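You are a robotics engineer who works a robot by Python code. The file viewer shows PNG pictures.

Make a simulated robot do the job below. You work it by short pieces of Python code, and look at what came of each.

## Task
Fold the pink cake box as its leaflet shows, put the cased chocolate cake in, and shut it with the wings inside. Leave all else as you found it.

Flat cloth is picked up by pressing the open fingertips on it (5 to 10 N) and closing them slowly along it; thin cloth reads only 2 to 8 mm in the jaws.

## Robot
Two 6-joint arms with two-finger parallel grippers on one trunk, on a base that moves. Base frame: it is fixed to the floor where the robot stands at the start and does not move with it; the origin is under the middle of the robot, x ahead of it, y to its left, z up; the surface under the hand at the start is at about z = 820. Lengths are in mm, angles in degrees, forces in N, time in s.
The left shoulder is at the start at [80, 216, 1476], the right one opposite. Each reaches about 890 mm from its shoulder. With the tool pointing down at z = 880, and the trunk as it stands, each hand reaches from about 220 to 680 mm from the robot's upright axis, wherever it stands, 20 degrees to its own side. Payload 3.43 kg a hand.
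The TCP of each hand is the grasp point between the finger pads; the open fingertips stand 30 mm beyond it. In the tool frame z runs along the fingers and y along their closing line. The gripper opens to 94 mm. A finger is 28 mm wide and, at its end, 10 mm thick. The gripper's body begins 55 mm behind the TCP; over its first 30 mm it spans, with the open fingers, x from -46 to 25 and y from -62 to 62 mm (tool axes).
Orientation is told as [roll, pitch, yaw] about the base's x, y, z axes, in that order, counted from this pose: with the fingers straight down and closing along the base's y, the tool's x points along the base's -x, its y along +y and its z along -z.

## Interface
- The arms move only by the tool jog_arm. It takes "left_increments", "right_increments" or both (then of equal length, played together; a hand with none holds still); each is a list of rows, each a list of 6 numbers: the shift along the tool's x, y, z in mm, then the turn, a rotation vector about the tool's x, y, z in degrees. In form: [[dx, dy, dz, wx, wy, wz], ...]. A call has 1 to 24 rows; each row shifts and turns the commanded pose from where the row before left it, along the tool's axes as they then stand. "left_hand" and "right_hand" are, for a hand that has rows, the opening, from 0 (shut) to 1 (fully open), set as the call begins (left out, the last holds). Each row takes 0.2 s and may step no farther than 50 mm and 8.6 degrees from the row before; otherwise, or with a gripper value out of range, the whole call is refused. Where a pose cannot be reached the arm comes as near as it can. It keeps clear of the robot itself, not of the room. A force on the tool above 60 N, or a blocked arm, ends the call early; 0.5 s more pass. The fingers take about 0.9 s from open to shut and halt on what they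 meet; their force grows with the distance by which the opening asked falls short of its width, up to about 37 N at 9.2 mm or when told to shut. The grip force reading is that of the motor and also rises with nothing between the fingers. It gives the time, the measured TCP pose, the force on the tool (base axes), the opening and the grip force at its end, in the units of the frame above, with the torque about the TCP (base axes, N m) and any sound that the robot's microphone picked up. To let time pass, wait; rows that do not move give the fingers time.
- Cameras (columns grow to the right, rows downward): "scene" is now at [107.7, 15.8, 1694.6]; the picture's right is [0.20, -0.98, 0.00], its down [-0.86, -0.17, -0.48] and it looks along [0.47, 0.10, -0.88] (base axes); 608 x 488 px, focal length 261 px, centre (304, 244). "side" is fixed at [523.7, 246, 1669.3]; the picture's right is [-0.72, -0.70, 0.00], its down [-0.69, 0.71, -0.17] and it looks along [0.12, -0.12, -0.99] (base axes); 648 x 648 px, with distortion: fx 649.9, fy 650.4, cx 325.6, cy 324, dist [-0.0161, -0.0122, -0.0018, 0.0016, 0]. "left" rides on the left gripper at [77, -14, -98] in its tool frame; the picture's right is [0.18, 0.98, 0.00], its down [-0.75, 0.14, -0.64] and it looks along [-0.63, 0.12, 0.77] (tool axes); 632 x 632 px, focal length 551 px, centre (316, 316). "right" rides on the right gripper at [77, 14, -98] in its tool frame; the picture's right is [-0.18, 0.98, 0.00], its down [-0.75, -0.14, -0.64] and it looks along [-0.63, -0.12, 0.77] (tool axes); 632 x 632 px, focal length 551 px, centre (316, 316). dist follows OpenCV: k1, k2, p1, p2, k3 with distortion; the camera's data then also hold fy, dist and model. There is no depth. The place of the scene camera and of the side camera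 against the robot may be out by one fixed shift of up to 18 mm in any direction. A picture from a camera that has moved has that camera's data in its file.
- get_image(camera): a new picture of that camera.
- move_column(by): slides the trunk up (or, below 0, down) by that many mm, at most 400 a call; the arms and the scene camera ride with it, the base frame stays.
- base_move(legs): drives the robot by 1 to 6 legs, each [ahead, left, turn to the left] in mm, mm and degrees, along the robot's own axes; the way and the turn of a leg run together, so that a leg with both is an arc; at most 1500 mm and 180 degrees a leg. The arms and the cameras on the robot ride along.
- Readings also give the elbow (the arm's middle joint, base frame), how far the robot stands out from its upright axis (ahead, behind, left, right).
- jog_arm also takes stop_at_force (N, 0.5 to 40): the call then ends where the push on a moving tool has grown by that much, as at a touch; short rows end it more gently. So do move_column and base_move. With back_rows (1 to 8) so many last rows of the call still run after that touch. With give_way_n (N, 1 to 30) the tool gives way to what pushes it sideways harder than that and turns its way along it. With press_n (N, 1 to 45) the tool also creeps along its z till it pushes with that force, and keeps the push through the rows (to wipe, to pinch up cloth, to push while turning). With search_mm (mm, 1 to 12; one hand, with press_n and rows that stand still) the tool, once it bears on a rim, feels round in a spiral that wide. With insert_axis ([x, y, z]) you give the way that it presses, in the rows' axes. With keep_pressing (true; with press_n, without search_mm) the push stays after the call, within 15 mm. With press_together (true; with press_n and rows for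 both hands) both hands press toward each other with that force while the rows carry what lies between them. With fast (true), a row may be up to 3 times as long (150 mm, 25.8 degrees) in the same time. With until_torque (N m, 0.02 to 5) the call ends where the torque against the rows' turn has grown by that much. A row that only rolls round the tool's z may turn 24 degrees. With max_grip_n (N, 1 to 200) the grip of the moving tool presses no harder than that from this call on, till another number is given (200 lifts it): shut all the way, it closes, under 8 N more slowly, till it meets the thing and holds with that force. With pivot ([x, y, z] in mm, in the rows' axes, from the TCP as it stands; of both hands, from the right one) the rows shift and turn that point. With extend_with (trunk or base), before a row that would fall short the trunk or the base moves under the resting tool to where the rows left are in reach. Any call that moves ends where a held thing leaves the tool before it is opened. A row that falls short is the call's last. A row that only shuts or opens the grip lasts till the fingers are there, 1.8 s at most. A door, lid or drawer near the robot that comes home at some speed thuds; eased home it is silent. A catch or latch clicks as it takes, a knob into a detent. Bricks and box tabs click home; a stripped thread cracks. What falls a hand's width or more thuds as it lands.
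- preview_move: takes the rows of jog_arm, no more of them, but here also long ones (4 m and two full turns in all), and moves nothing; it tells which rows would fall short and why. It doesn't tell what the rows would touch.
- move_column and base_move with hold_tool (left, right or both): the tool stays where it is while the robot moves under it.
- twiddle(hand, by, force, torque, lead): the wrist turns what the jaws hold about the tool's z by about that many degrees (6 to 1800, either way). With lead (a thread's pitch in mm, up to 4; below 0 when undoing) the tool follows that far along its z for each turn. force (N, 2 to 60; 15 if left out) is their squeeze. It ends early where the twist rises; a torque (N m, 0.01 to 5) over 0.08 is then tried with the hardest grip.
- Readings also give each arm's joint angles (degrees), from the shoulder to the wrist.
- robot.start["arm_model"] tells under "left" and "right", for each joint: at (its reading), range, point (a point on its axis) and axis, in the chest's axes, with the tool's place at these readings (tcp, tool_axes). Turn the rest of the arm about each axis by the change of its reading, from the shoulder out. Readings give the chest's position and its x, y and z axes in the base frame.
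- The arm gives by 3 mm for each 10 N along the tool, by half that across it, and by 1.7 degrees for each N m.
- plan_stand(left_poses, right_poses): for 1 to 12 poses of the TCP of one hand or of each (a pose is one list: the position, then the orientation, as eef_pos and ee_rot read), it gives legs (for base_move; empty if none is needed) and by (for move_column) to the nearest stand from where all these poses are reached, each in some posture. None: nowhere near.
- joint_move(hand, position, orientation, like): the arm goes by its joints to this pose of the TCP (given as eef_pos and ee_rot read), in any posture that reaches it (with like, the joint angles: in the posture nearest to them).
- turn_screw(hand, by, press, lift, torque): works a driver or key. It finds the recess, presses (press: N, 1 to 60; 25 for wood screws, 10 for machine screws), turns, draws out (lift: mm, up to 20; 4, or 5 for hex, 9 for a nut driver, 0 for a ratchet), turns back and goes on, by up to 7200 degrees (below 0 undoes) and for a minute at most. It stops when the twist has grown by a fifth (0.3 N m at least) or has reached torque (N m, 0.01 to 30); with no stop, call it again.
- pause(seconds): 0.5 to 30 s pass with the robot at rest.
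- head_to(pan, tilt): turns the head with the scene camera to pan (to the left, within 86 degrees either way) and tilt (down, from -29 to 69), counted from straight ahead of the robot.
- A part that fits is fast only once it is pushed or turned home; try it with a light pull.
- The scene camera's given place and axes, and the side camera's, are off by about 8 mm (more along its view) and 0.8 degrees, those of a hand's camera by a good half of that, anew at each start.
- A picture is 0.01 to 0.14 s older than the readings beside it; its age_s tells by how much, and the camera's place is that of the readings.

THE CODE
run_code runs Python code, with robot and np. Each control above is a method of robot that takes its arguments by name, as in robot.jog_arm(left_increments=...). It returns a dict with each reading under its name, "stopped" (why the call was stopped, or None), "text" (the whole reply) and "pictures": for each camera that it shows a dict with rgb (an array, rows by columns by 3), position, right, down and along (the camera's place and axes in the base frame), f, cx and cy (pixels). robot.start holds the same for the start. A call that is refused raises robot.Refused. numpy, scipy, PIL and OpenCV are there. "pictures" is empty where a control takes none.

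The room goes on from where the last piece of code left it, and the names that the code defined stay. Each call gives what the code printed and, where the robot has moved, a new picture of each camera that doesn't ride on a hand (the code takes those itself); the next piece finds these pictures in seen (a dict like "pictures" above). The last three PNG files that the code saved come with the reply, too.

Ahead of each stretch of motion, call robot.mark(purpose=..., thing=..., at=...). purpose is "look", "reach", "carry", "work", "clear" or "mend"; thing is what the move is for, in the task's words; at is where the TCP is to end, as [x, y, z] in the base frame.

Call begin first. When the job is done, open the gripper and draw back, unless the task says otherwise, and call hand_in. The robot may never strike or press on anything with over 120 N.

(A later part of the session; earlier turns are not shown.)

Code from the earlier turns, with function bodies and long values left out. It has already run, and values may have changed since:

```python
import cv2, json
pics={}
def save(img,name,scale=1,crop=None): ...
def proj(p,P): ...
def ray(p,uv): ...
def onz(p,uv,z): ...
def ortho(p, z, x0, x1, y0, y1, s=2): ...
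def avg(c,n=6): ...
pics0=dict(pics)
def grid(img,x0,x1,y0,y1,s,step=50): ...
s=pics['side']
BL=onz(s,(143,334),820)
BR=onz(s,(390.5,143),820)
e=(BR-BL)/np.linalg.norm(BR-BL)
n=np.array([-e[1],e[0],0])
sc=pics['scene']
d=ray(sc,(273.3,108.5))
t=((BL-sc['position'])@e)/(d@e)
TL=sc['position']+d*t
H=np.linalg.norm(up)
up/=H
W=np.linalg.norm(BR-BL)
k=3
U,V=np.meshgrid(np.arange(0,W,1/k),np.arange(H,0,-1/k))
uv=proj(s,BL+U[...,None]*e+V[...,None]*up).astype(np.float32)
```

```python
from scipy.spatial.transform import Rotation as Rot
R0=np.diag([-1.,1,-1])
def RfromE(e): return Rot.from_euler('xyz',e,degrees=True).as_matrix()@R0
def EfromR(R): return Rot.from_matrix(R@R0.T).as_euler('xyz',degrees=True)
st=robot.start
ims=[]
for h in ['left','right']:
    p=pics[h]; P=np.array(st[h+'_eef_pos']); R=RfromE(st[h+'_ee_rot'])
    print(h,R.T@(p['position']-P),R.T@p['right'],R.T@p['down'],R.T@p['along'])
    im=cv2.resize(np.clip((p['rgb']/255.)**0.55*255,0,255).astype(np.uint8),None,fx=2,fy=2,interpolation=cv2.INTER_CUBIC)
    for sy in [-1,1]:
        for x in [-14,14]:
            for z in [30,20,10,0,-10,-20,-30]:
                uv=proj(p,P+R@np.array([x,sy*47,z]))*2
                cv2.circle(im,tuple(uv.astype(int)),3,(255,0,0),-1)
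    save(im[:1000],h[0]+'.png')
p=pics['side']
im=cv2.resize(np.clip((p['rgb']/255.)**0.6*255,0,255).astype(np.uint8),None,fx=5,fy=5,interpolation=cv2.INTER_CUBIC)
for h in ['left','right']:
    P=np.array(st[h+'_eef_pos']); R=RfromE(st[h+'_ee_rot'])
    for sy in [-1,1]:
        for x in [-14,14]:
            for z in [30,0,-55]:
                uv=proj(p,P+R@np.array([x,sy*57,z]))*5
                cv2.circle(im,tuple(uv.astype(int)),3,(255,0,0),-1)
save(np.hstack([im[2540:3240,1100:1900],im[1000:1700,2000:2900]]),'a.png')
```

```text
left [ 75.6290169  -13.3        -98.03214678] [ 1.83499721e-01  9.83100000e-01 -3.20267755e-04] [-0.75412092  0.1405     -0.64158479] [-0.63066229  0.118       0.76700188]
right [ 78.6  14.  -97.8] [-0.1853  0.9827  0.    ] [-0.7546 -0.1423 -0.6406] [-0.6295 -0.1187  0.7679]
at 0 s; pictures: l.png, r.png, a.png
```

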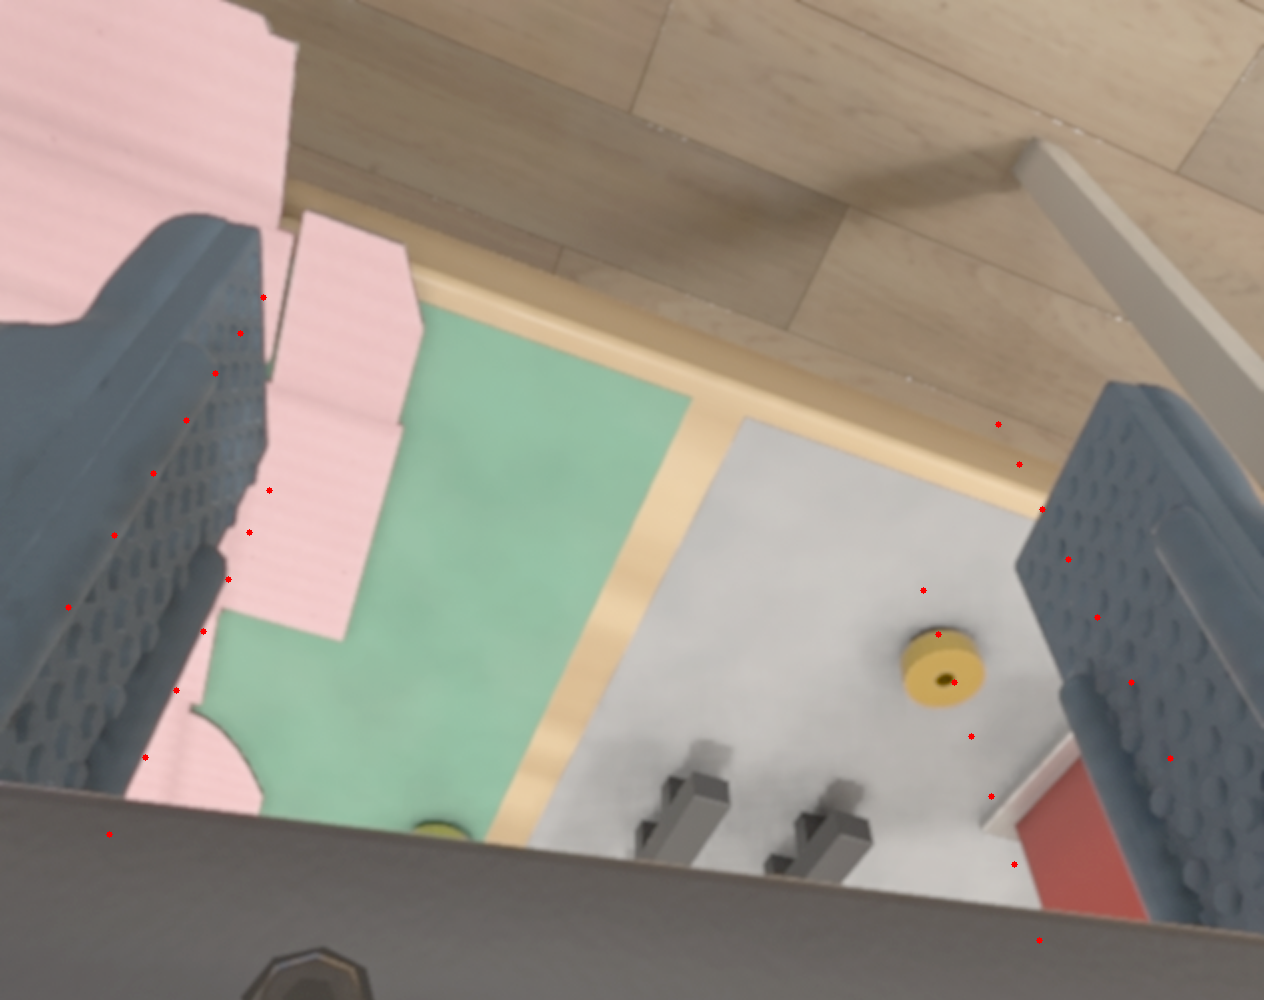

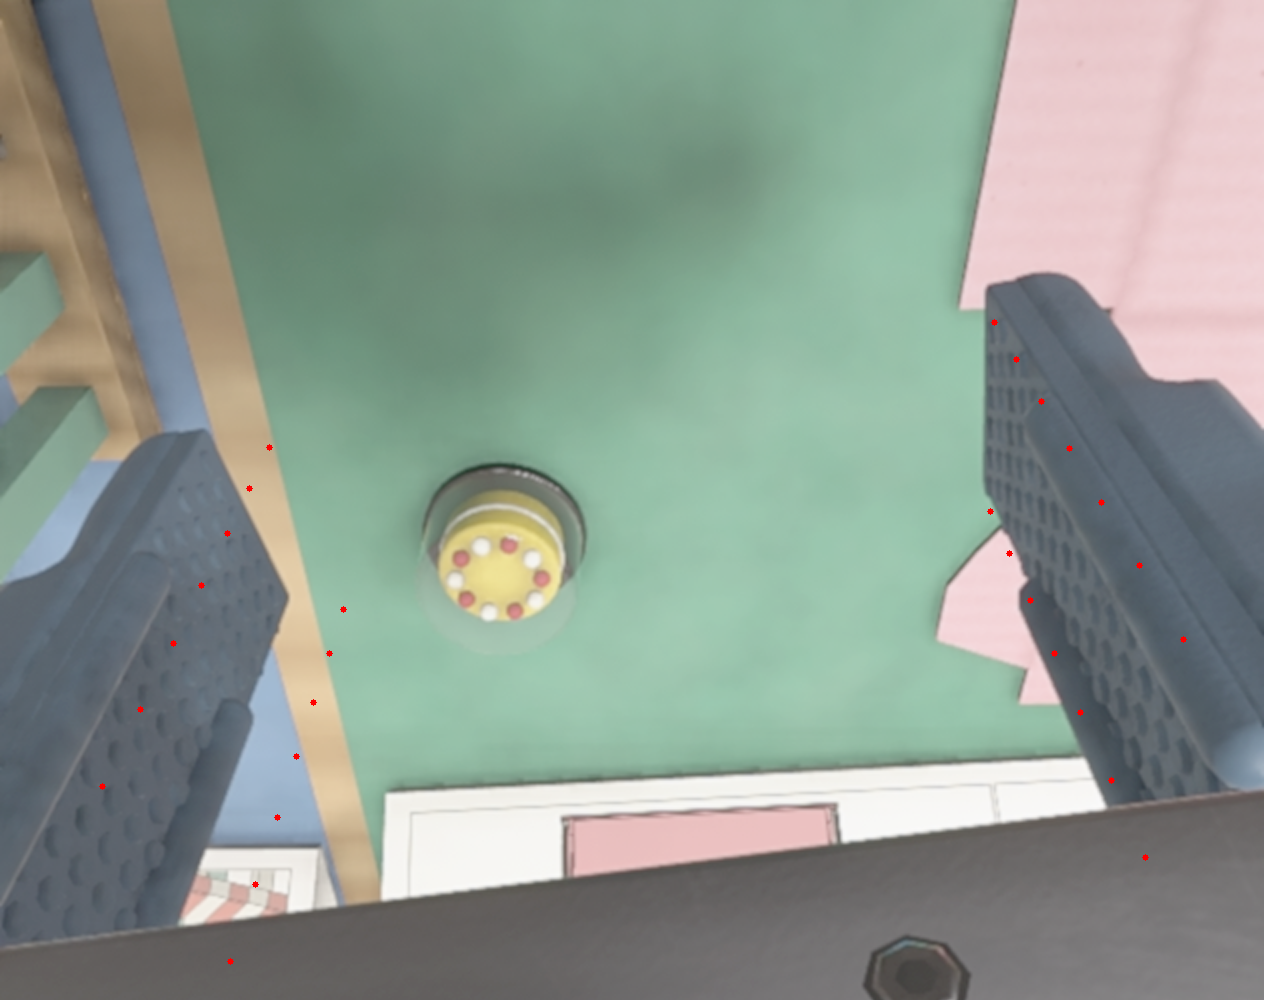

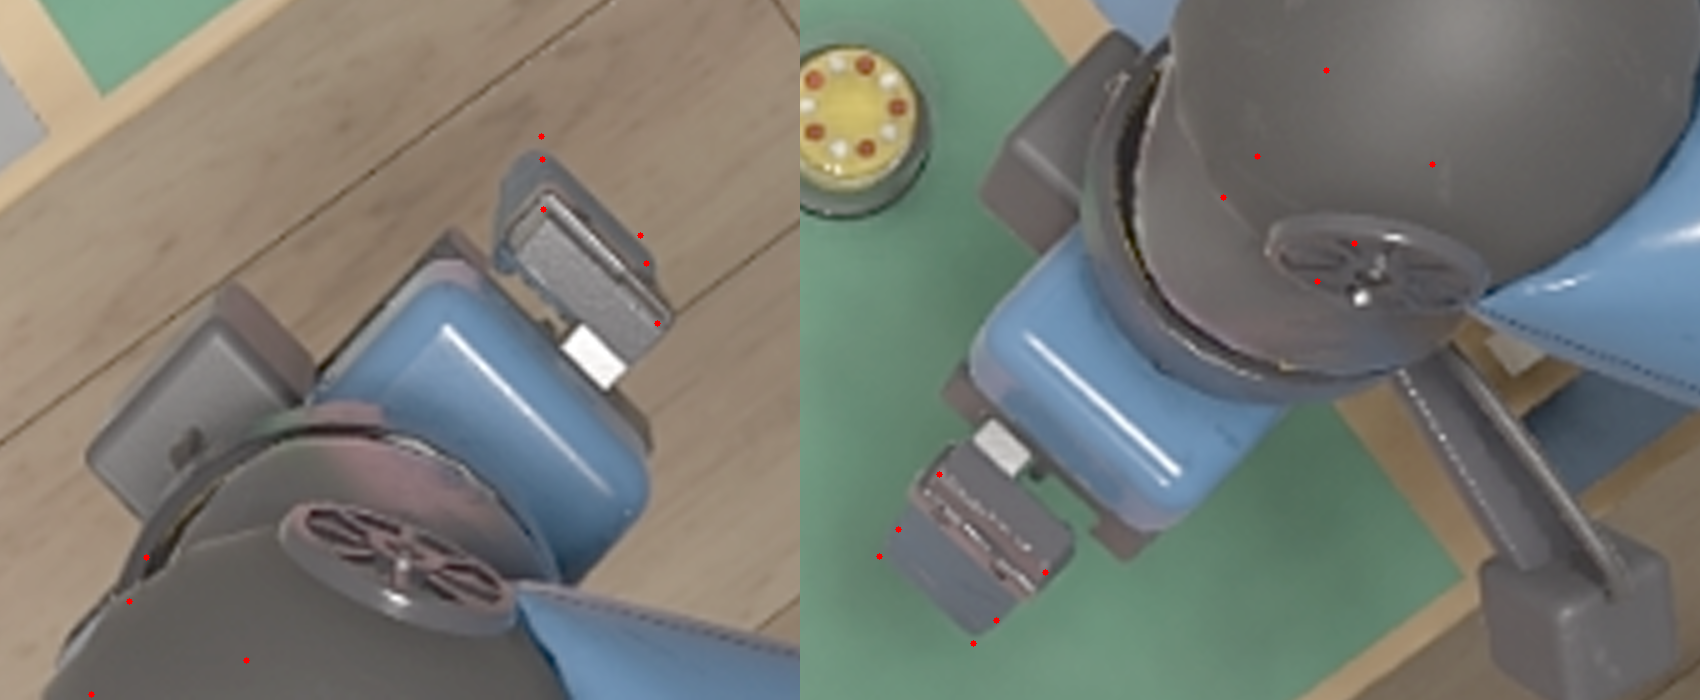

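```python
from scipy.optimize import least_squares
def S5(x,y): return (185+x/5,245+y/5)
obs_side={ # name: uv
'lidfar_R':S5(466,53),'lidfar_L':S5(95,308),'wrootfar_R':S5(500,97),'wtipfar_R':S5(625,66),'wtipnear_R':S5(669,126),'wrootnear_R':S5(651,303),
'backtop_R':S5(676,312),'junc_R':S5(785,455),'sideback_R':S5(906,369),'sidefront_R':S5(1101,639),'earc0_R':S5(1163,732),'earc1_R':S5(1182,825),'eartip_R':S5(1105,882),
'slit_R':S5(981,720),'fronttop_R':S5(1079,864),'innerend_R':S5(1161,1022),'innerend_L':S5(789,1297),'fronttop_L':S5(662,1168),'eartip_L':S5(670,1197),'earc1_L':S5(592,1255),
'earc0_L':S5(513,1209),'sidefront_L':S5(438,1113),'sideback_L':S5(246,835),'junc_L':S5(371,746),'backtop_L':S5(271,596),'wrootnear_L':S5(272,570),'wtipnear_L':S5(93,526),'wtipfar_L':S5(50,463),'wrootfar_L':S5(125,353),'slit_L':S5(559,1025)}
obs_left={k:(v[0]/3,v[1]/3) for k,v in {'innerend_L':(446,67),'fronttop_L':(440,352),'eartip_L':(458,316),'earc1_L':(606,370),'earc0_L':(635,491),'sidefront_L':(605,640),'sideback_L':(514,962),'junc_L':(332,911),'wrootnear_L':(286,1068),'wtipnear_L':(394,1195)}.items()}
obs_right={k:(380+v[0]/3,v[1]/3) for k,v in {'sideback_R':(301,463),'junc_R':(528,463),'wtipnear_R':(282,877),'wtipfar_R':(266,961),'wrootfar_R':(402,1003),'lidfar_R':(390,1055)}.items()}
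def gam(im,g=0.7): return np.clip((im/255.)**g*255,0,255).astype(np.uint8)
save(pics['scene']['rgb'],'a.png',14,(238,188,322,278))
save(pics['side']['rgb'],'b.png',4,(0,300,300,600))
save(pics['side']['rgb'],'c.png',5,(330,100,570,340))
```

```text
at 0 s; pictures: a.png, b.png, c.png
```

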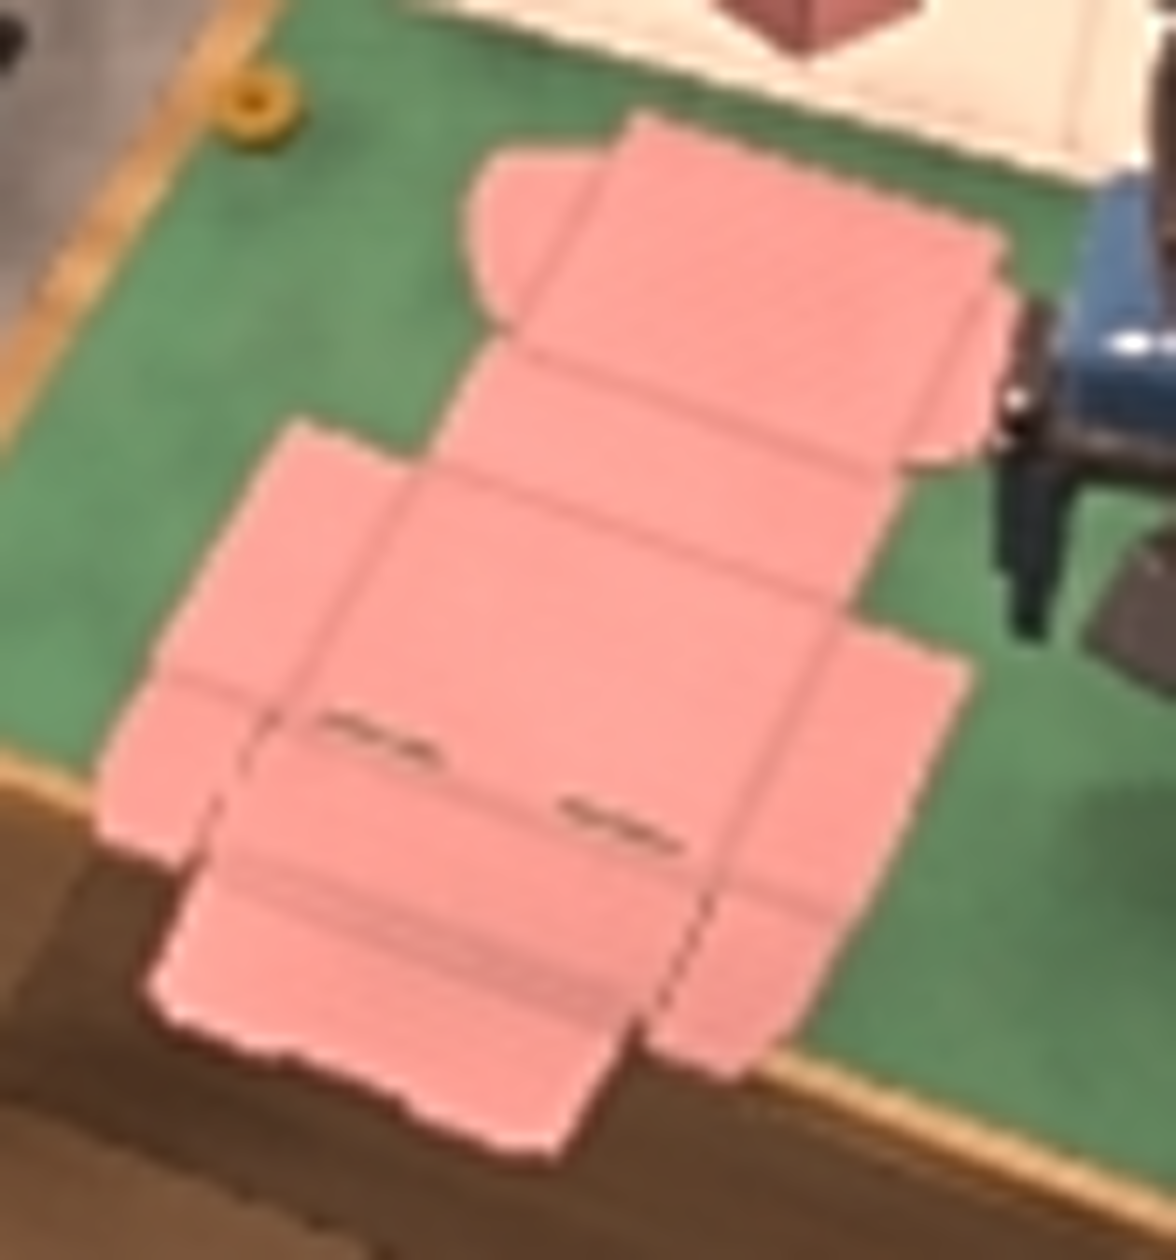

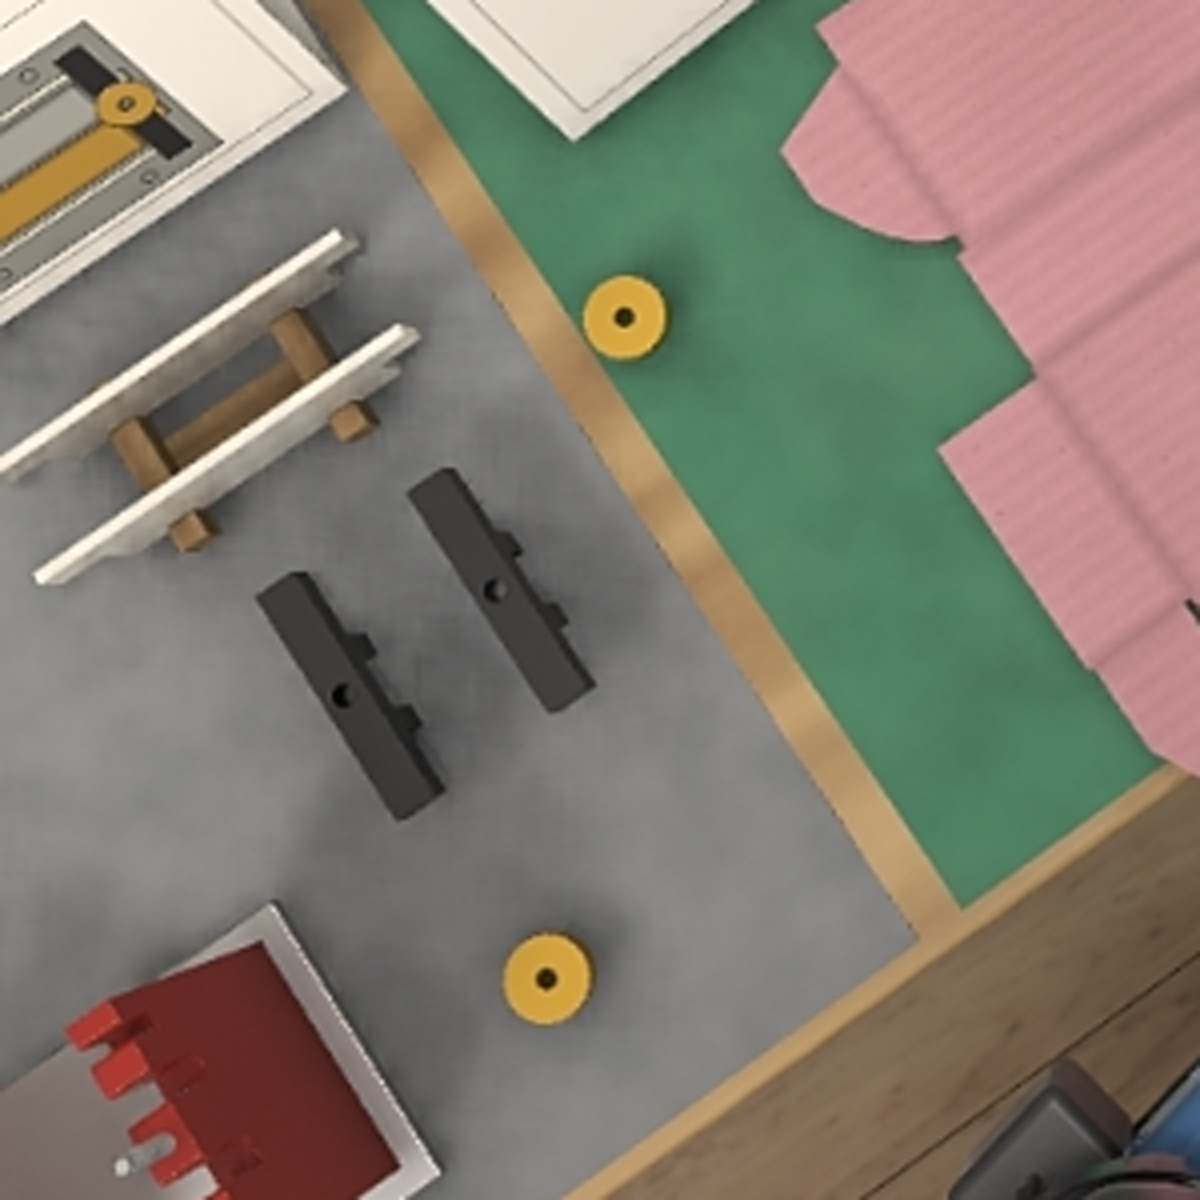

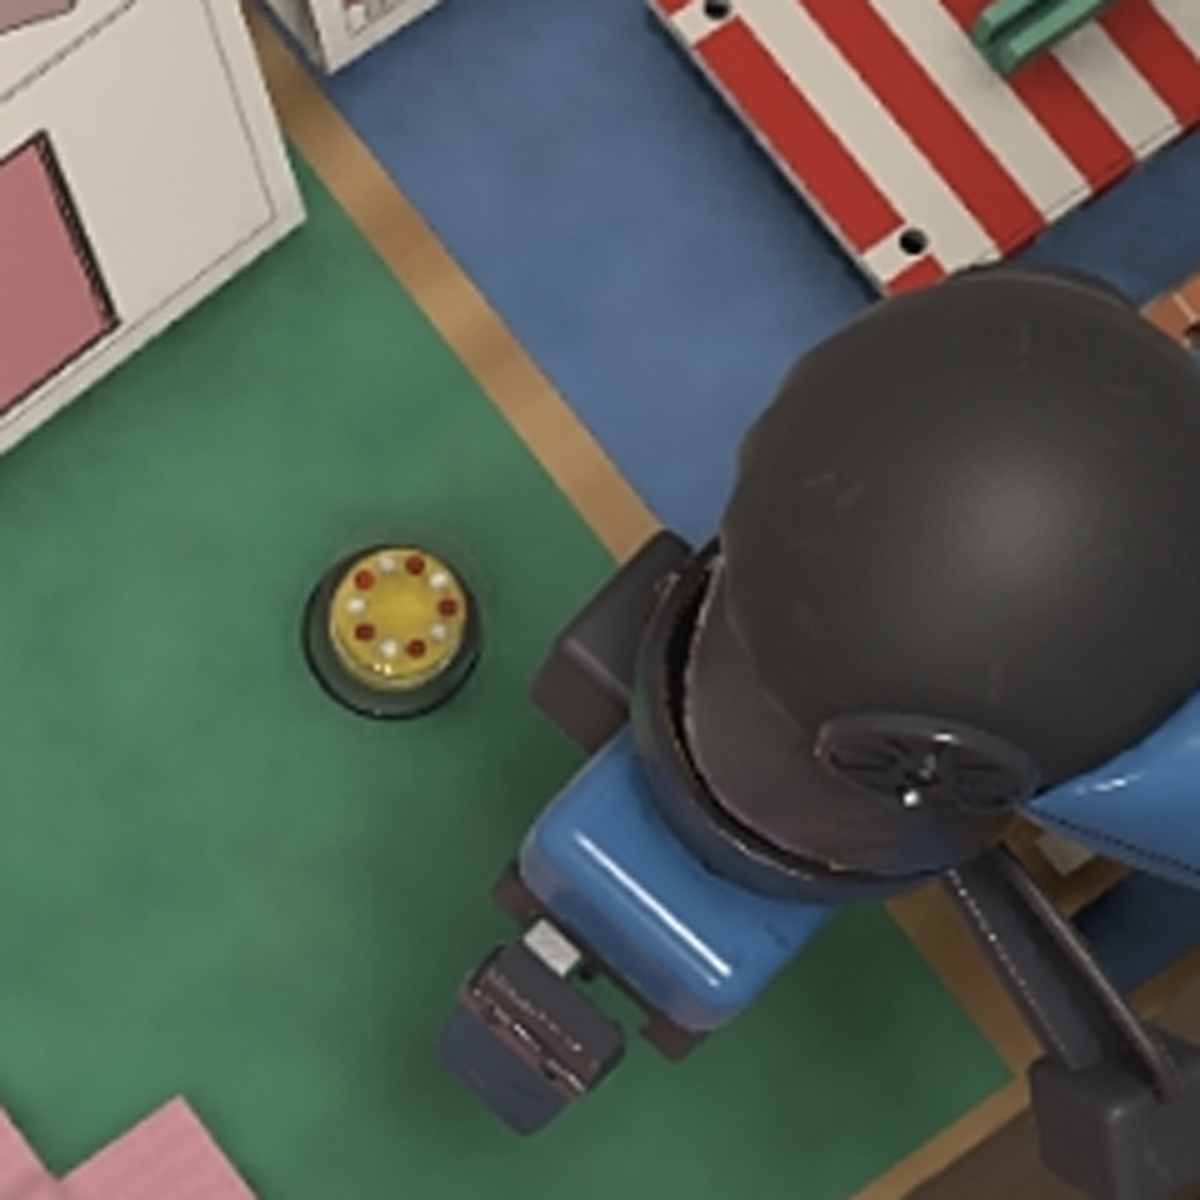

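```python
def SC(x,y): return (238+x/14,188+y/14)
obs_scene={'lidfar_L':SC(637,108),'lidfar_R':SC(1010,235),'wtipfar_L':SC(494,149),'sideback_L':SC(295,415),'sideback_R':SC(978,662),'junc_L':SC(424,464),'junc_R':SC(842,613),'earc1_L':SC(95,836),'eartip_L':SC(182,869),'earc1_R':SC(737,1084),'innerend_L':SC(143,996),'innerend_R':SC(556,1163),
 'wheelA':SC(255,102),'leafBL':(230+218/6,100+524/6)}
def S4(x,y): return (x/4,300+y/4)
def S5b(x,y): return (330+x/5,100+y/5)
obs_side.update({'T_matFL':S4(962,909),'T_grayFR':S4(919,939),'wheelA':S4(624,317),'wheelB':S4(546,978),'leafBL':S4(575,141),'platec':S4(440,1172),
 'T_matFR':S5b(1013,1078),'leafBR':S5b(306,219),'leafin':S5b(272,217),'pinkc':S5b(120,324),'leaf2':S5b(329,73),
 'ch1':S5b(365,632),'ch2':S5b(416,649),'ch3':S5b(448,607),'ch4':S5b(415,565),'ch5':S5b(365,580)})
obs_left.update({'T_matFL':(1039/3,597/3),'T_grayFR':(1119/3,625/3),'wheelB':(945/2,680/2),'platec':(982/2,828/2)})
obs_right.update({'leafBR':(386/2,793/2),'leafin':(412/2,813/2),'pinkc':(563/2,817/2),'leaf2':(320/2,848/2),
 'ch1':(542/2,578/2),'ch2':(509/2,545/2),'ch3':(461/2,558/2),'ch4':(466.5/2,599/2),'ch5':(515/2,611/2)})
fing={'left':{(1,-1):(259/2,228/2),(-1,-1):(268/2,445/2),(1,1):(1110/2,382/2),(-1,1):(1016/2,568/2)},
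      'right':{(1,-1):(207/2,430/2),(-1,-1):(288/2,598/2),(1,1):(987/2,287/2),(-1,1):(985/2,493/2)}}
def corr(p,d):
    q=dict(p); M=np.stack([p['right'],p['down'],p['along']],1)
    q['position']=p['position']+M@d[:3]; M2=M@Rot.from_rotvec(d[3:],degrees=True).as_matrix()
    q['right'],q['down'],q['along']=M2.T; return q
OBS={'side':obs_side,'scene':obs_scene,'left':obs_left,'right':obs_right}
cams=list(OBS)
names=[k for k in obs_side if sum(k in o for o in OBS.values())>1]
X0=np.concatenate([np.zeros(24),[820,47,14,30]]+[onz(pics['side'],obs_side[k],822) for k in names])
def res(X):
    r=[]; C={c:corr(pics0[c],X[6*i:6*i+6]) for i,c in enumerate(cams)}
    for i,c in enumerate(cams):
        sg=np.array([9,9,12,.5,.5,.5]) if i<2 else np.array([3,3,6,.3,.3,.3])
        r+=list(X[6*i:6*i+6]/sg)
    zt,g,w,tz=X[24:28]; r+=[(zt-820)/4,(g-47)/1,(w-14)/.7,(tz-30)/.5]
    for j,k in enumerate(names):
        P=X[28+3*j:31+3*j]
        for c in cams:
            if k in OBS[c]: r+=list((proj(C[c],P)-OBS[c][k])/(0.35 if c in('side','scene') else .7))
        if k.startswith('T_'): r.append((P[2]-zt)/.2)
        if k.startswith('junc'): r.append((P[2]-zt-1.5)/.5)
    for h in fing:
        P=np.array(st[h+'_eef_pos']); R=RfromE(st[h+'_ee_rot'])
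        for (sx,sy),uv in fing[h].items(): r+=list((proj(C[h],P+R@np.array([sx*w,sy*g,tz]))-uv)/1.5)
    return np.array(r)
sol=least_squares(res,X0); X=sol.x
np.set_printoptions(precision=2,suppress=True,linewidth=150)
print(sol.cost,len(sol.fun)); print(X[:24].reshape(4,6)); print(X[24:28])
cov=np.linalg.inv(sol.jac.T@sol.jac); sd=np.sqrt(np.diag(cov))
for j,k in enumerate(names): print(k,X[28+3*j:31+3*j],sd[28+3*j:31+3*j])
CORR={c:X[6*i:6*i+6].copy() for i,c in enumerate(cams)}
```

```text
2006.0291403423803 204
[[-45.52 -63.69  53.43  -4.56   4.16   1.36]
 [ -9.05  20.98  33.65  -0.2    0.64   0.85]
 [  3.08   0.21   6.5   -1.8   -3.53  -0.54]
 [  5.24   2.33   6.53   0.33  -0.16   0.01]]
[827.89  49.98  14.36  29.96]
lidfar_R [712.9  114.27 839.96] [1.69 0.79 2.4 ]
lidfar_L [736.11 220.59 842.8 ] [1.83 0.86 3.82]
wrootfar_R [699.49 116.71 839.04] [1.66 0.77 2.39]
wtipfar_R [682.3   90.   839.76] [1.62 0.76 2.37]
wtipnear_R [664.33  93.58 836.94] [1.57 0.74 2.36]
junc_R [589.66 134.5  830.85] [1.36 0.66 2.17]
sideback_R [581.05  97.82 835.88] [1.36 0.64 2.34]
earc1_R [454.86 134.06 827.73] [1.29 0.72 3.23]
innerend_R [426.64 173.55 826.65] [1.29 0.69 3.24]
innerend_L [449.26 283.21 823.38] [1.2  0.65 2.34]
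fronttop_L [494.21 280.73 826.33] [1.26 0.65 2.3 ]
eartip_L [487.7  284.25 825.81] [1.25 0.65 2.29]
earc1_L [493.16 308.58 824.36] [1.27 0.66 2.31]
earc0_L [515.2  313.7  823.97] [1.31 0.68 2.31]
sidefront_L [544.93 308.94 828.76] [1.35 0.69 2.29]
sideback_L [624.44 290.72 838.56] [1.48 0.75 2.31]
junc_L [618.36 252.98 832.76] [1.46 0.73 2.2 ]
wrootnear_L [662.37 239.53 845.95] [1.55 0.77 2.39]
wtipnear_L [700.71 260.99 848.05] [1.64 0.82 2.44]
wtipfar_L [718.99 255.5  838.49] [1.77 0.86 3.82]
T_matFL [523.53 388.47 827.53] [1.34 0.79 2.16]
T_grayFR [526.9  403.99 827.5 ] [1.35 0.84 2.16]
wheelA [717.96 322.28 845.33] [1.78 1.02 3.93]
wheelB [602.84 483.88 838.  ] [1.55 1.08 2.32]
leafBL [764.54 294.08 844.92] [1.98 1.01 4.14]
platec [593.04 499.83 909.71] [1.57 1.02 2.09]
leafBR [704.37 -84.85 850.19] [1.81 1.23 2.55]
leafin [710.31 -77.48 854.7 ] [1.81 1.19 2.51]
pinkc [719.42 -30.43 856.23] [1.79 1.02 2.43]
leaf2 [ 725.06 -115.6   851.45] [1.9  1.39 2.62]
ch1 [624.2  -13.84 858.74] [1.52 0.82 2.38]
ch2 [612.25 -19.41 859.  ] [1.49 0.83 2.4 ]
ch3 [613.32 -32.28 859.89] [1.51 0.88 2.42]
ch4 [626.14 -34.46 860.2 ] [1.54 0.9  2.41]
ch5 [632.69 -23.17 859.87] [1.55 0.86 2.38]
at 0 s; pictures: none, as the robot has not moved
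```

```python
obs_side['platec']=S4(274,901)
sol=least_squares(res,X0,loss='soft_l1'); X=sol.x
print(sol.cost,len(sol.fun)); print(X[:24].reshape(4,6)); print(X[24:28])
cov=np.linalg.inv(sol.jac.T@sol.jac); sd=np.sqrt(np.diag(cov))
CORR={c:X[6*i:6*i+6].copy() for i,c in enumerate(cams)}
C={c:corr(pics0[c],CORR[c]) for c in cams}
for j,k in enumerate(names):
    P=X[28+3*j:31+3*j]
    print(k,P,sd[28+3*j:31+3*j],[round(float(np.linalg.norm(proj(C[c],P)-OBS[c][k])),1) for c in cams if k in OBS[c]])
print(sol.fun[-16:])
```

```text
21.721501577448834 204
[[-0.66  2.12  8.98  0.03  0.15 -0.15]
 [ 0.98 10.8   4.95 -0.78 -0.17 -0.4 ]
 [-6.39  1.96 15.54 -0.29 -0.02 -0.08]
 [ 4.76  1.8   6.97  0.09 -0.09  0.02]]
[819.49  48.49  13.77  29.96]
lidfar_R [731.27 120.29 822.46] [2.51 0.94 3.51] [0.0, 0.2, 0.1]
lidfar_L [752.2  237.36 823.26] [2.86 1.01 5.53] [0.0, 0.1]
wrootfar_R [716.41 122.45 822.06] [2.45 0.92 3.49] [0.1, 0.1]
wtipfar_R [698.27  93.51 822.9 ] [2.4  0.91 3.48] [0.0, 0.1]
wtipnear_R [678.45  97.2  820.59] [2.35 0.93 3.51] [0.5, 0.6]
junc_R [595.82 138.85 821.15] [1.99 0.79 3.15] [0.3, 0.4, 0.4]
sideback_R [588.23 100.7  822.7 ] [2.01 0.76 3.39] [0.1, 0.1, 0.2]
earc1_R [455.67 136.62 818.34] [1.74 0.83 4.43] [0.0, 0.0]
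innerend_R [425.46 176.83 817.01] [1.7  0.77 4.45] [0.0, 0.1]
innerend_L [447.17 292.5  820.82] [1.69 0.77 3.42] [0.7, 0.2, 0.4]
fronttop_L [491.55 291.36 821.16] [1.78 0.75 3.33] [0.0, 0.0]
eartip_L [484.83 294.57 821.3 ] [1.78 0.77 3.37] [0.5, 0.2, 0.4]
earc1_L [489.27 319.01 821.52] [1.79 0.76 3.34] [0.1, 0.2, 0.1]
earc0_L [511.38 324.98 819.29] [1.85 0.79 3.34] [0.0, 0.1]
sidefront_L [541.72 321.38 821.1 ] [1.92 0.82 3.32] [0.2, 0.3]
sideback_L [626.12 306.04 822.01] [2.13 0.88 3.36] [0.1, 0.4, 0.1]
junc_L [619.38 267.3  821.08] [2.11 0.89 3.16] [0.3, 0.5, 0.4]
wrootnear_L [670.11 253.7  820.95] [2.27 0.89 3.49] [0.2, 0.4]
wtipnear_L [711.58 277.77 820.83] [2.42 0.98 3.57] [0.2, 0.4]
wtipfar_L [731.68 274.37 820.46] [2.76 1.04 5.58] [0.1, 0.3]
T_matFL [518.69 400.96 819.47] [1.87 0.99 3.13] [0.2, 0.4]
T_grayFR [521.76 416.98 819.46] [1.89 1.04 3.13] [0.2, 0.4]
wheelA [726.61 346.33 829.23] [2.76 1.3  5.7 ] [0.0, 0.1]
wheelB [595.61 502.03 834.01] [2.16 1.39 3.35] [0.1, 0.3]
leafBL [781.6  318.94 822.11] [3.23 1.29 6.3 ] [0.0, 0.0]
platec [673.84 548.85 824.9 ] [2.44 1.72 3.59] [0.0, 0.1]
leafBR [731.06 -98.95 825.71] [2.8  1.71 3.95] [0.2, 0.5]
leafin [736.63 -90.37 831.61] [2.77 1.62 3.86] [0.1, 0.3]
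pinkc [743.78 -37.63 835.91] [2.7  1.33 3.68] [0.0, 0.1]
leaf2 [ 756.2  -134.26  825.06] [2.98 1.98 4.09] [0.3, 0.7]
ch1 [636.98 -18.55 842.36] [2.27 1.04 3.56] [0.0, 0.0]
ch2 [624.27 -24.59 842.45] [2.24 1.06 3.6 ] [0.1, 0.1]
ch3 [626.02 -38.74 842.52] [2.26 1.14 3.65] [0.0, 0.0]
ch4 [640.05 -41.19 842.59] [2.32 1.17 3.63] [0.1, 0.1]
ch5 [646.61 -28.78 842.91] [2.32 1.1  3.58] [0.0, 0.0]
[ 0.53 -0.18 -0.26  1.36 -0.02 -0.39 -0.49 -0.43 -0.51 -0.15  0.22  0.08  0.46  1.57 -0.02 -0.89]
at 0 s; pictures: none, as the robot has not moved
```

```python
ZT=819.5
Pw={k:onz(C['side'],v,821.3) for k,v in obs_side.items()}
bn=sorted({k[:-2] for k in Pw if k.endswith('_L')})
vv=np.mean([(Pw[k+'_L']-Pw[k+'_R']) for k in bn],0); vv/=np.linalg.norm(vv); uu=np.array([vv[1],-vv[0],0])
O=(Pw['slit_L']+Pw['slit_R'])/2
O=O+vv*np.mean([((Pw[k+'_L']+Pw[k+'_R'])/2-O)@vv for k in bn])
print('O',O,'yaw',np.degrees(np.arctan2(uu[1],uu[0])))
for k in bn: print(k,[np.array([(Pw[k+s]-O)@uu,(Pw[k+s]-O)@vv]) for s in ('_L','_R')])
for k in ['T_matFL','T_matFR','T_grayFR','wheelA','wheelB','leafBL','leafBR']: print(k,(Pw[k]-O)@uu,(Pw[k]-O)@vv)
def orthoB(p,O,uu,vv,w,u0,u1,v0,v1,s,step=10):
    U,V=np.meshgrid(np.arange(u1,u0,-1/s),np.arange(v1,v0,-1/s),indexing='ij')
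    uv=(proj(p,O+U[...,None]*uu+V[...,None]*vv+np.array([0,0,w]))-0.5).astype(np.float32)
    img=cv2.remap(p['rgb'],uv[...,0],uv[...,1],cv2.INTER_CUBIC)
    for u in range(int(np.ceil(u0/step))*step,int(u1),step):
        r=int((u1-u)*s); cv2.line(img,(0,r),(12,r),(255,255,0),1); cv2.putText(img,str(u),(14,r+4),0,0.4,(255,255,255),1)
        for v in range(int(np.ceil(v0/step))*step,int(v1),step): img[r:r+2,int((v1-v)*s):int((v1-v)*s)+2]=(255,255,0)
    for v in range(int(np.ceil(v0/step))*step,int(v1),step):
        c=int((v1-v)*s); cv2.line(img,(c,0),(c,12),(255,255,0),1); cv2.putText(img,str(v),(c-10,24),0,0.4,(255,255,255),1)
    return img
save(orthoB(C['side'],O,uu,vv,0,-110,260,-130,130,4),'a.png')
def prof(p,A,B,D,n):
    t=np.linspace(0,1,n)[:,None,None]; s=np.linspace(0,1,40)[None,:,None]
    Q=np.array(A)+t*(np.array(B)-np.array(A))+s*np.array(D)
    uv=(proj(p,O+Q[...,:1]*uu+Q[...,1:]*vv)-.5).astype(np.float32)
    return cv2.remap(p['rgb'].astype(np.float32),uv[...,0],uv[...,1],cv2.INTER_LINEAR)[...,0].mean(1)
from scipy.signal import find_peaks
from scipy.ndimage import gaussian_filter1d as gf
for nm,A,B,D in [('u mid',(-95,-12),(220,-12),(0,24)),('u L',(-45,75),(80,75),(0,20)),('u R',(-45,-75),(80,-75),(0,-20)),('v base',(15,-100),(15,100),(60,0)),('v lid',(165,-80),(165,80),(30,0))]:
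    L=np.linalg.norm(np.subtract(B,A)); n=int(L*4)+1; y=gf(prof(C['side'],A,B,D,n),4)
    pk,pr=find_peaks(-y,prominence=4); a0=A[0] if nm[0]=='u' else A[1]
    print(nm,a0+pk/4,pr['prominences'])
```

```text
O [523.15 218.69 821.3 ] yaw -10.332278259823493
backtop [array([132.69,  64.54]), array([132.86, -64.47])]
earc0 [array([-30.61, 102.21]), array([ -29.65, -102.75])]
earc1 [array([-51.34,  92.51]), array([-51.51, -92.46])]
eartip [array([-51.11,  68.31]), array([-51.65, -67.76])]
fronttop [array([-44.13,  65.81]), array([-44.13, -65.07])]
innerend [array([-88.35,  58.22]), array([-88.17, -58.31])]
junc [array([85.74, 65.38]), array([ 85.38, -65.62])]
lidfar [array([222.45,  59.53]), array([222.63, -59.57])]
sideback [array([ 85.59, 104.41]), array([  85.46, -104.77])]
sidefront [array([ -0.23, 104.08]), array([  -1.12, -104.07])]
slit [array([-0.06, 66.55]), array([  0.06, -66.42])]
wrootfar [array([207.86,  59.79]), array([207.47, -60.05])]
wrootnear [array([138.14,  60.52]), array([138.64, -60.5 ])]
wtipfar [array([194.98,  92.02]), array([195.12, -92.04])]
wtipnear [array([174.68,  92.06]), array([174.92, -92.08])]
T_matFL -36.90558965032248 178.36936531375946
T_matFR -38.06443198986389 -285.2992553757389
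T_grayFR -36.61450276664092 194.40511183963895
wheelA 178.93963949718295 163.34958941962321
wheelB 20.76138824771469 295.89199642216397
leafBL 236.47917630268918 145.05102075849695
leafBR 262.8425212230442 -276.5193160024439
u mid [-91.   -50.75 -43.25  -3.25  64.75  88.75 113.   132.25 159.75 167.5  175.25] [16.84 24.15  6.86 16.68  4.41 22.09  4.18 21.52  4.01  5.3   4.21]
u L [ 0.   24.5  62.75] [17.82  4.62  4.31]
u R [-40.75   0.  ] [ 4.54 16.21]
v base [-64.25  64.25] [17.12 20.11]
v lid [-59.25 -24.5   60.  ] [18.87  7.08 19.81]
at 0 s; pictures: a.png
```

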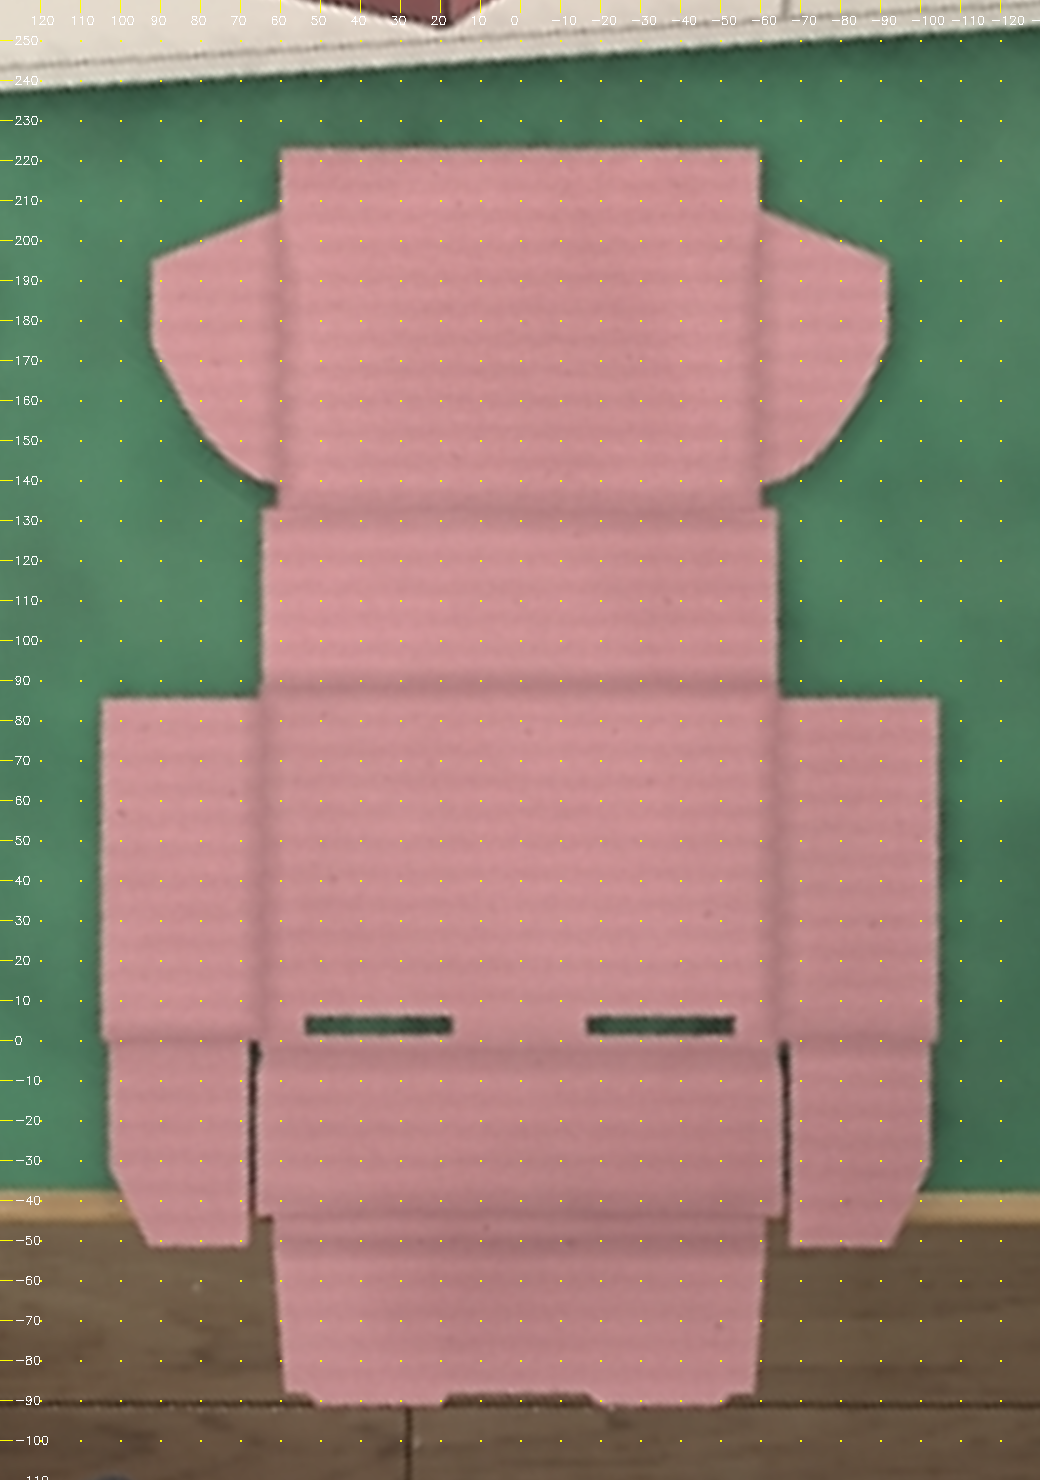

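```python
AM=robot.start['arm_model']
last=dict(robot.start)
def upd(r):
    global last
    for k,v in r.items(): last[k]=v
    return r
def fk_chest(h,q):
    m=AM[h]; R=np.eye(3); t=np.zeros(3); pts=[]
    for i in range(7):
        a=np.array(m['axis'][i]); p=np.array(m['point'][i]); pts.append(R@p+t)
        if not a.any(): continue
        Ri=Rot.from_rotvec(a/np.linalg.norm(a)*np.radians(q[i]-m['at'][i])).as_matrix()
        t=t+R@(p-Ri@p); R=R@Ri
    return R@np.array(m['tcp'])+t, R@np.array(m['tool_axes']).T, pts
def chest(): return np.array(last['chest position']),np.array(last['chest axes']).T
def fk(h,q,ch=None):
    c,A=ch or chest(); p,R,pts=fk_chest(h,q); return c+A@p,A@R,[c+A@x for x in pts]
IDX=[0,1,3,4,5,6]
def ik(h,P,R,q0=None,ch=None):
    q0=np.array(last[h+'_joint angles'] if q0 is None else q0,float); rg=np.array(AM[h]['range'])[IDX]
    def f(x):
        q=np.zeros(7); q[IDX]=x; p,Rr,_=fk(h,q,ch)
        return np.r_[p-P,200*Rot.from_matrix(Rr@R.T).as_rotvec()]
    s=least_squares(f,np.clip(q0[IDX],rg[:,0]+.01,rg[:,1]-.01),bounds=(rg[:,0],rg[:,1]),max_nfev=60)
    q=np.zeros(7); q[IDX]=s.x; return q,float(np.linalg.norm(s.fun))
def Rz(a): return Rot.from_euler('z',a,degrees=True).as_matrix()
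def Rx(a): return Rot.from_euler('x',a,degrees=True).as_matrix()
def Ry(a): return Rot.from_euler('y',a,degrees=True).as_matrix()
YAW0=-10.33
# table frame: origin on the table edge at the box centre line; s into the table, v left, w above the table
TO=np.array([O[0],O[1],ZT])-45*uu; TR=Rz(YAW0)
def T(s,v,w): return TO+TR@np.array([s,v,w],float)
def Tinv(P): return TR.T@(np.asarray(P)-TO)
def ori(leanL=0,leanBack=0,roll=0,F=None):
    # top of tool leans to the left by leanL, toward the robot by leanBack; roll = yaw of the hand
    return (TR if F is None else F)@Rx(-leanL)@Ry(-leanBack)@Rz(roll)@R0
def at(P,R,loc=(0,0,30)): return np.asarray(P)-R@np.array(loc,float),R
print('robot in table frame',Tinv([0,0,0]))
for uv in [(423,548),(447,520),(590,375),(520,408)]: print([onz(C['side'],uv,z).round() for z in (100,250)])
tests={'left':[('hold0',T(90,0,2),ori()),('hold1',T(25,0,2),ori()),('wall0',T(-18,103,-20),ori(40)),('wall1',T(5,57,20),ori(40)),('ear0',T(-60,85,10),ori(10)),('ear1',T(-20,25,10),ori(0)),('hold2',T(52,15,2),ori(30,0,-20)),
 ('fr0',T(-110,0,-20),ori(0,40,-90)),('fr1',T(-20,0,70),ori(0,0,-90)),('fr2',T(-20,0,10),ori(0,0,-90))],
 'right':[('wall0',T(-18,-103,-20),ori(-40)),('wall1',T(5,-57,20),ori(-40)),('hold',T(35,-10,2),ori(-30)),('fr0',T(-110,0,-20),ori(0,40,90)),('fr05',T(-60,0,80),ori(0,10,90)),('fr1',T(-20,0,50),ori(0,0,90)),('fr2',T(-20,0,10),ori(0,0,90)),('t',T(70,100,20),ori(0,0,0)),('t',T(170,0,10),ori(0,0,-90))]}
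for s0,v0,z in [(-430,0,1475),(-400,0,1475),(-400,-40,1475),(-400,0,1430)]:
    b=T(s0,v0,0); ch=(np.array([b[0],b[1],z]),TR); print('stand',s0,v0,z,b)
    for h in tests:
        q=None
        for n,P,R in tests[h]:
            q,e=ik(h,*at(P,R),q,ch); print('  ',h,n,q.round(),round(e,1))
```

```text
robot in table frame [-430.46 -308.96 -819.5 ]
[array([180., 272., 100.]), array([213., 270., 250.])]
[array([182., 187., 100.]), array([215., 193., 250.])]
[array([ 162., -302.,  100.]), array([ 197., -249.,  250.])]
[array([ 232., -125.,  100.]), array([260., -89., 250.])]
stand -430 0 1475 [ 55.85 303.87 819.5 ]
   left hold0 [-26.  25.   0.  52.   0. -77.  26.] 0.0
   left hold1 [-30.  14.   0.  69.   0. -83.  30.] 0.0
   left wall0 [  7.   1.   0.  71.  40. -80. -17.] 0.0
   left wall1 [ -1.   2.   0.  77.  41. -81.  -6.] 0.0
   left ear0 [-17.  -8.   0.  95.  10. -85.  17.] 0.0
   left ear1 [-30.   5.   0.  83.   0. -87.  30.] 0.0
   left hold2 [-12.  11.   0.  67.  31. -74. -16.] 0.0
   left fr0 [-68. -15.   0.  86. -42. -62.  -5.] 0.0
   left fr1 [-33.   6.   0.  92.   0. -98. -57.] 0.0
   left fr2 [-33.   7.   0.  80.   0. -87. -57.] 0.0
   right wall0 [  7.   1.   0.  71.  40. -80. -17.] 0.0
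   right wall1 [ -1.   2.   0.  77.  41. -81.  -6.] 0.0
   right hold [-13.   9.   0.  70.  30. -74.   6.] 0.0
   right fr0 [-68. -15.   0.  86. -42. -62.  -5.] 0.0
   right fr05 [-41.  -4.   0. 104.  -7. -93. -50.] 0.0
   right fr1 [-33.   6.   0.  88.   0. -94. -57.] 0.0
   right fr2 [-33.   7.   0.  80.   0. -87. -57.] 0.0
   right t [-37.  33.   0.  42.   0. -75.  37.] 0.0
   right t [-23.  48.   0.  12.   0. -58. 113.] 10.2
stand -400 0 1475 [ 85.36 298.49 819.5 ]
   left hold0 [-28.  20.   0.  61.   0. -80.  28.] 0.0
   left hold1 [-32.   9.   0.  75.   0. -85.  32.] 0.0
   left wall0 [  7.  -4.   0.  76.  40. -81. -17.] 0.0
   left wall1 [ -1.  -3.   0.  83.  41. -81.  -6.] 0.0
   left ear0 [-19. -12.   0.  99.  10. -84.  18.] 0.0
   left ear1 [-32.   0.   0.  87.   0. -88.  32.] 0.0
   left hold2 [-13.   6.   0.  73.  30. -75. -14.] 0.0
   left fr0 [-75. -16.   0.  87. -43. -66.   1.] 0.0
   left fr1 [-36.   2.   0.  96.   0. -98. -54.] 0.0
   left fr2 [-36.   3.   0.  85.   0. -88. -54.] 0.0
   right wall0 [  7.  -4.   0.  76.  40. -81. -17.] 0.0
   right wall1 [ -1.  -3.   0.  83.  41. -81.  -5.] 0.0
   right hold [-14.   4.   0.  77.  30. -75.   7.] 0.0
   right fr0 [-75. -16.   0.  87. -43. -66.   1.] 0.0
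   right fr05 [-44.  -8.   0. 108.  -7. -93. -46.] 0.0
   right fr1 [-36.   2.   0.  93.   0. -95. -54.] 0.0
   right fr2 [-36.   3.   0.  85.   0. -88. -54.] 0.0
   right t [-39.  27.   0.  53.   0. -80.  39.] 0.0
   right t [-24.  38.   0.  31.   0. -69. 114.] 0.0
stand -400 -40 1475 [ 78.19 259.14 819.5 ]
   left hold0 [-23.  16.   0.  66.   0. -82.  23.] 0.0
   left hold1 [-27.   6.   0.  80.   0. -85.  27.] 0.0
   left wall0 [ 15.  -3.   0.  75.  39. -85. -22.] 0.0
   left wall1 [  6.  -3.   0.  82.  40. -86. -11.] 0.0
   left ear0 [-11. -14.   0. 101.  10. -85.  10.] 0.0
   left ear1 [-27.  -3.   0.  91.   0. -88.  27.] 0.0
   left hold2 [ -7.   5.   0.  75.  31. -78. -19.] 0.0
   left fr0 [-71. -22.   0.  91. -43. -63.  -0.] 0.0
   left fr1 [-30.  -1.   0. 100.   0. -99. -60.] 0.0
   left fr2 [-30.  -1.   0.  89.   0. -88. -60.] 0.0
   right wall0 [ -0.  -4.   0.  76.  41. -76. -11.] 0.0
   right wall1 [ -8.  -2.   0.  82.  41. -77.  -0.] 0.0
   right hold [-20.   6.   0.  74.  30. -71.  12.] 0.0
   right fr0 [-77. -10.   0.  82. -42. -68.   2.] 0.0
   right fr05 [-49.  -3.   0. 103.  -8. -94. -42.] 0.0
   right fr1 [-40.   6.   0.  88.   0. -94. -50.] 0.0
   right fr2 [-40.   7.   0.  80.   0. -87. -50.] 0.0
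   right t [-42.  34.   0.  41.   0. -75.  42.] 0.0
   right t [-28.  47.   0.  12.   0. -59. 118.] 3.7
stand -400 0 1430 [ 85.36 298.49 819.5 ]
   left hold0 [-28.  18.   0.  72.   0. -89.  28.] 0.0
   left hold1 [-32.   8.   0.  85.   0. -93.  32.] 0.0
   left wall0 [  7.  -6.   0.  87.  40. -88. -11.] 0.0
   left wall1 [ -1.  -4.   0.  93.  40. -88.  -0.] 0.0
   left ear0 [-19. -13.   0. 108.   9. -92.  20.] 0.0
   left ear1 [-32.  -0.   0.  96.   0. -96.  32.] 0.0
   left hold2 [-13.   4.   0.  84.  30. -82. -10.] 0.0
   left fr0 [-75. -19.   0.  98. -41. -72.  -5.] 0.0
   left fr1 [ -36.    3.    0.  104.    0. -106.  -54.] 0.0
   left fr2 [-36.   2.   0.  94.   0. -96. -54.] 0.0
   right wall0 [  7.  -6.   0.  87.  40. -88. -11.] 0.0
   right wall1 [ -1.  -4.   0.  93.  40. -88.  -0.] 0.0
   right hold [-14.   2.   0.  87.  29. -82.  11.] 0.0
   right fr0 [-75. -19.   0.  98. -41. -72.  -5.] 0.0
   right fr05 [ -44.   -7.    0.  115.   -7. -101.  -47.] 0.0
   right fr1 [ -36.    2.    0.  101.    0. -103.  -54.] 0.0
   right fr2 [-36.   2.   0.  94.   0. -96. -54.] 0.0
   right t [-39.  25.   0.  64.   0. -89.  39.] 0.0
   right t [-24.  33.   0.  50.   0. -82. 114.] 0.0
at 0 s; pictures: none, as the robot has not moved
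```

```python
b=T(-385,0,0)
leg=(Rz(-YAW0/2)@np.array([b[0],b[1],0]))[:2]/np.sinc(YAW0/360)
print(leg)
robot.mark(purpose='reach',thing='pink cake box',at=list(map(float,T(146,23,176))))
r=upd(robot.base_move(legs=[[float(leg[0]),float(leg[1]),YAW0]])); print(r['text'])
def snap(c,n=3):
    return corr(avg(c,n),CORR[c])
raw1={c:avg(c,4) for c in cams}; st1=dict(last)
C={c:corr(raw1[c],CORR[c]) for c in cams}
save(C['right']['rgb'],'a.png',2); save(C['left']['rgb'],'b.png',2)
for h in ['left','right']: print(fk(h,last[h+'_joint angles'])[0])
```

```text
[ 73.18 304.02]
clock: 2.3
left_eef_pos: [596.4, 582.3, 1014.2]
left_ee_rot: [0.2, 0.0, -10.3]
left_force: [-1.0, -0.6, -0.4]
left_torque: [0.0, 0.01, 0.0]
left_opening: 93.8
left_grip_force: 0.1
left_joint angles: [23.9, 7.9, 0.0, 106.0, 0.0, -114.0, -23.9]
left_elbow: [301.2, 514.0, 1122.5]
right_eef_pos: [622.3, 219.1, 995.5]
right_ee_rot: [0.1, 0.0, -10.4]
right_force: [-0.6, 0.7, 0.4]
right_torque: [0.03, -0.03, -0.01]
right_opening: 94.3
right_grip_force: 0.1
right_joint angles: [-27.9, 26.0, 0.0, 76.8, 0.0, -102.9, 27.9]
right_elbow: [321.1, 127.1, 1166.4]
trunk travel left (down, up): [-807.0, 33.0]
robot x, y, heading: [99.1, 292.2, -10.5]
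stands out: [582.0, 377.0, 434.0, 362.0]
chest position: [96.6, 293.0, 1474.8]
chest axes: [[0.9836, -0.1806, 0.0005], [0.1806, 0.9836, 0.002], [-0.0009, -0.0018, 1.0]]
head pan, tilt: [11.5, 61.3]
[ 595.03  582.77 1012.06]
[622.7  220.49 995.24]
at 2 s; pictures: scene, side, a.png, b.png
```

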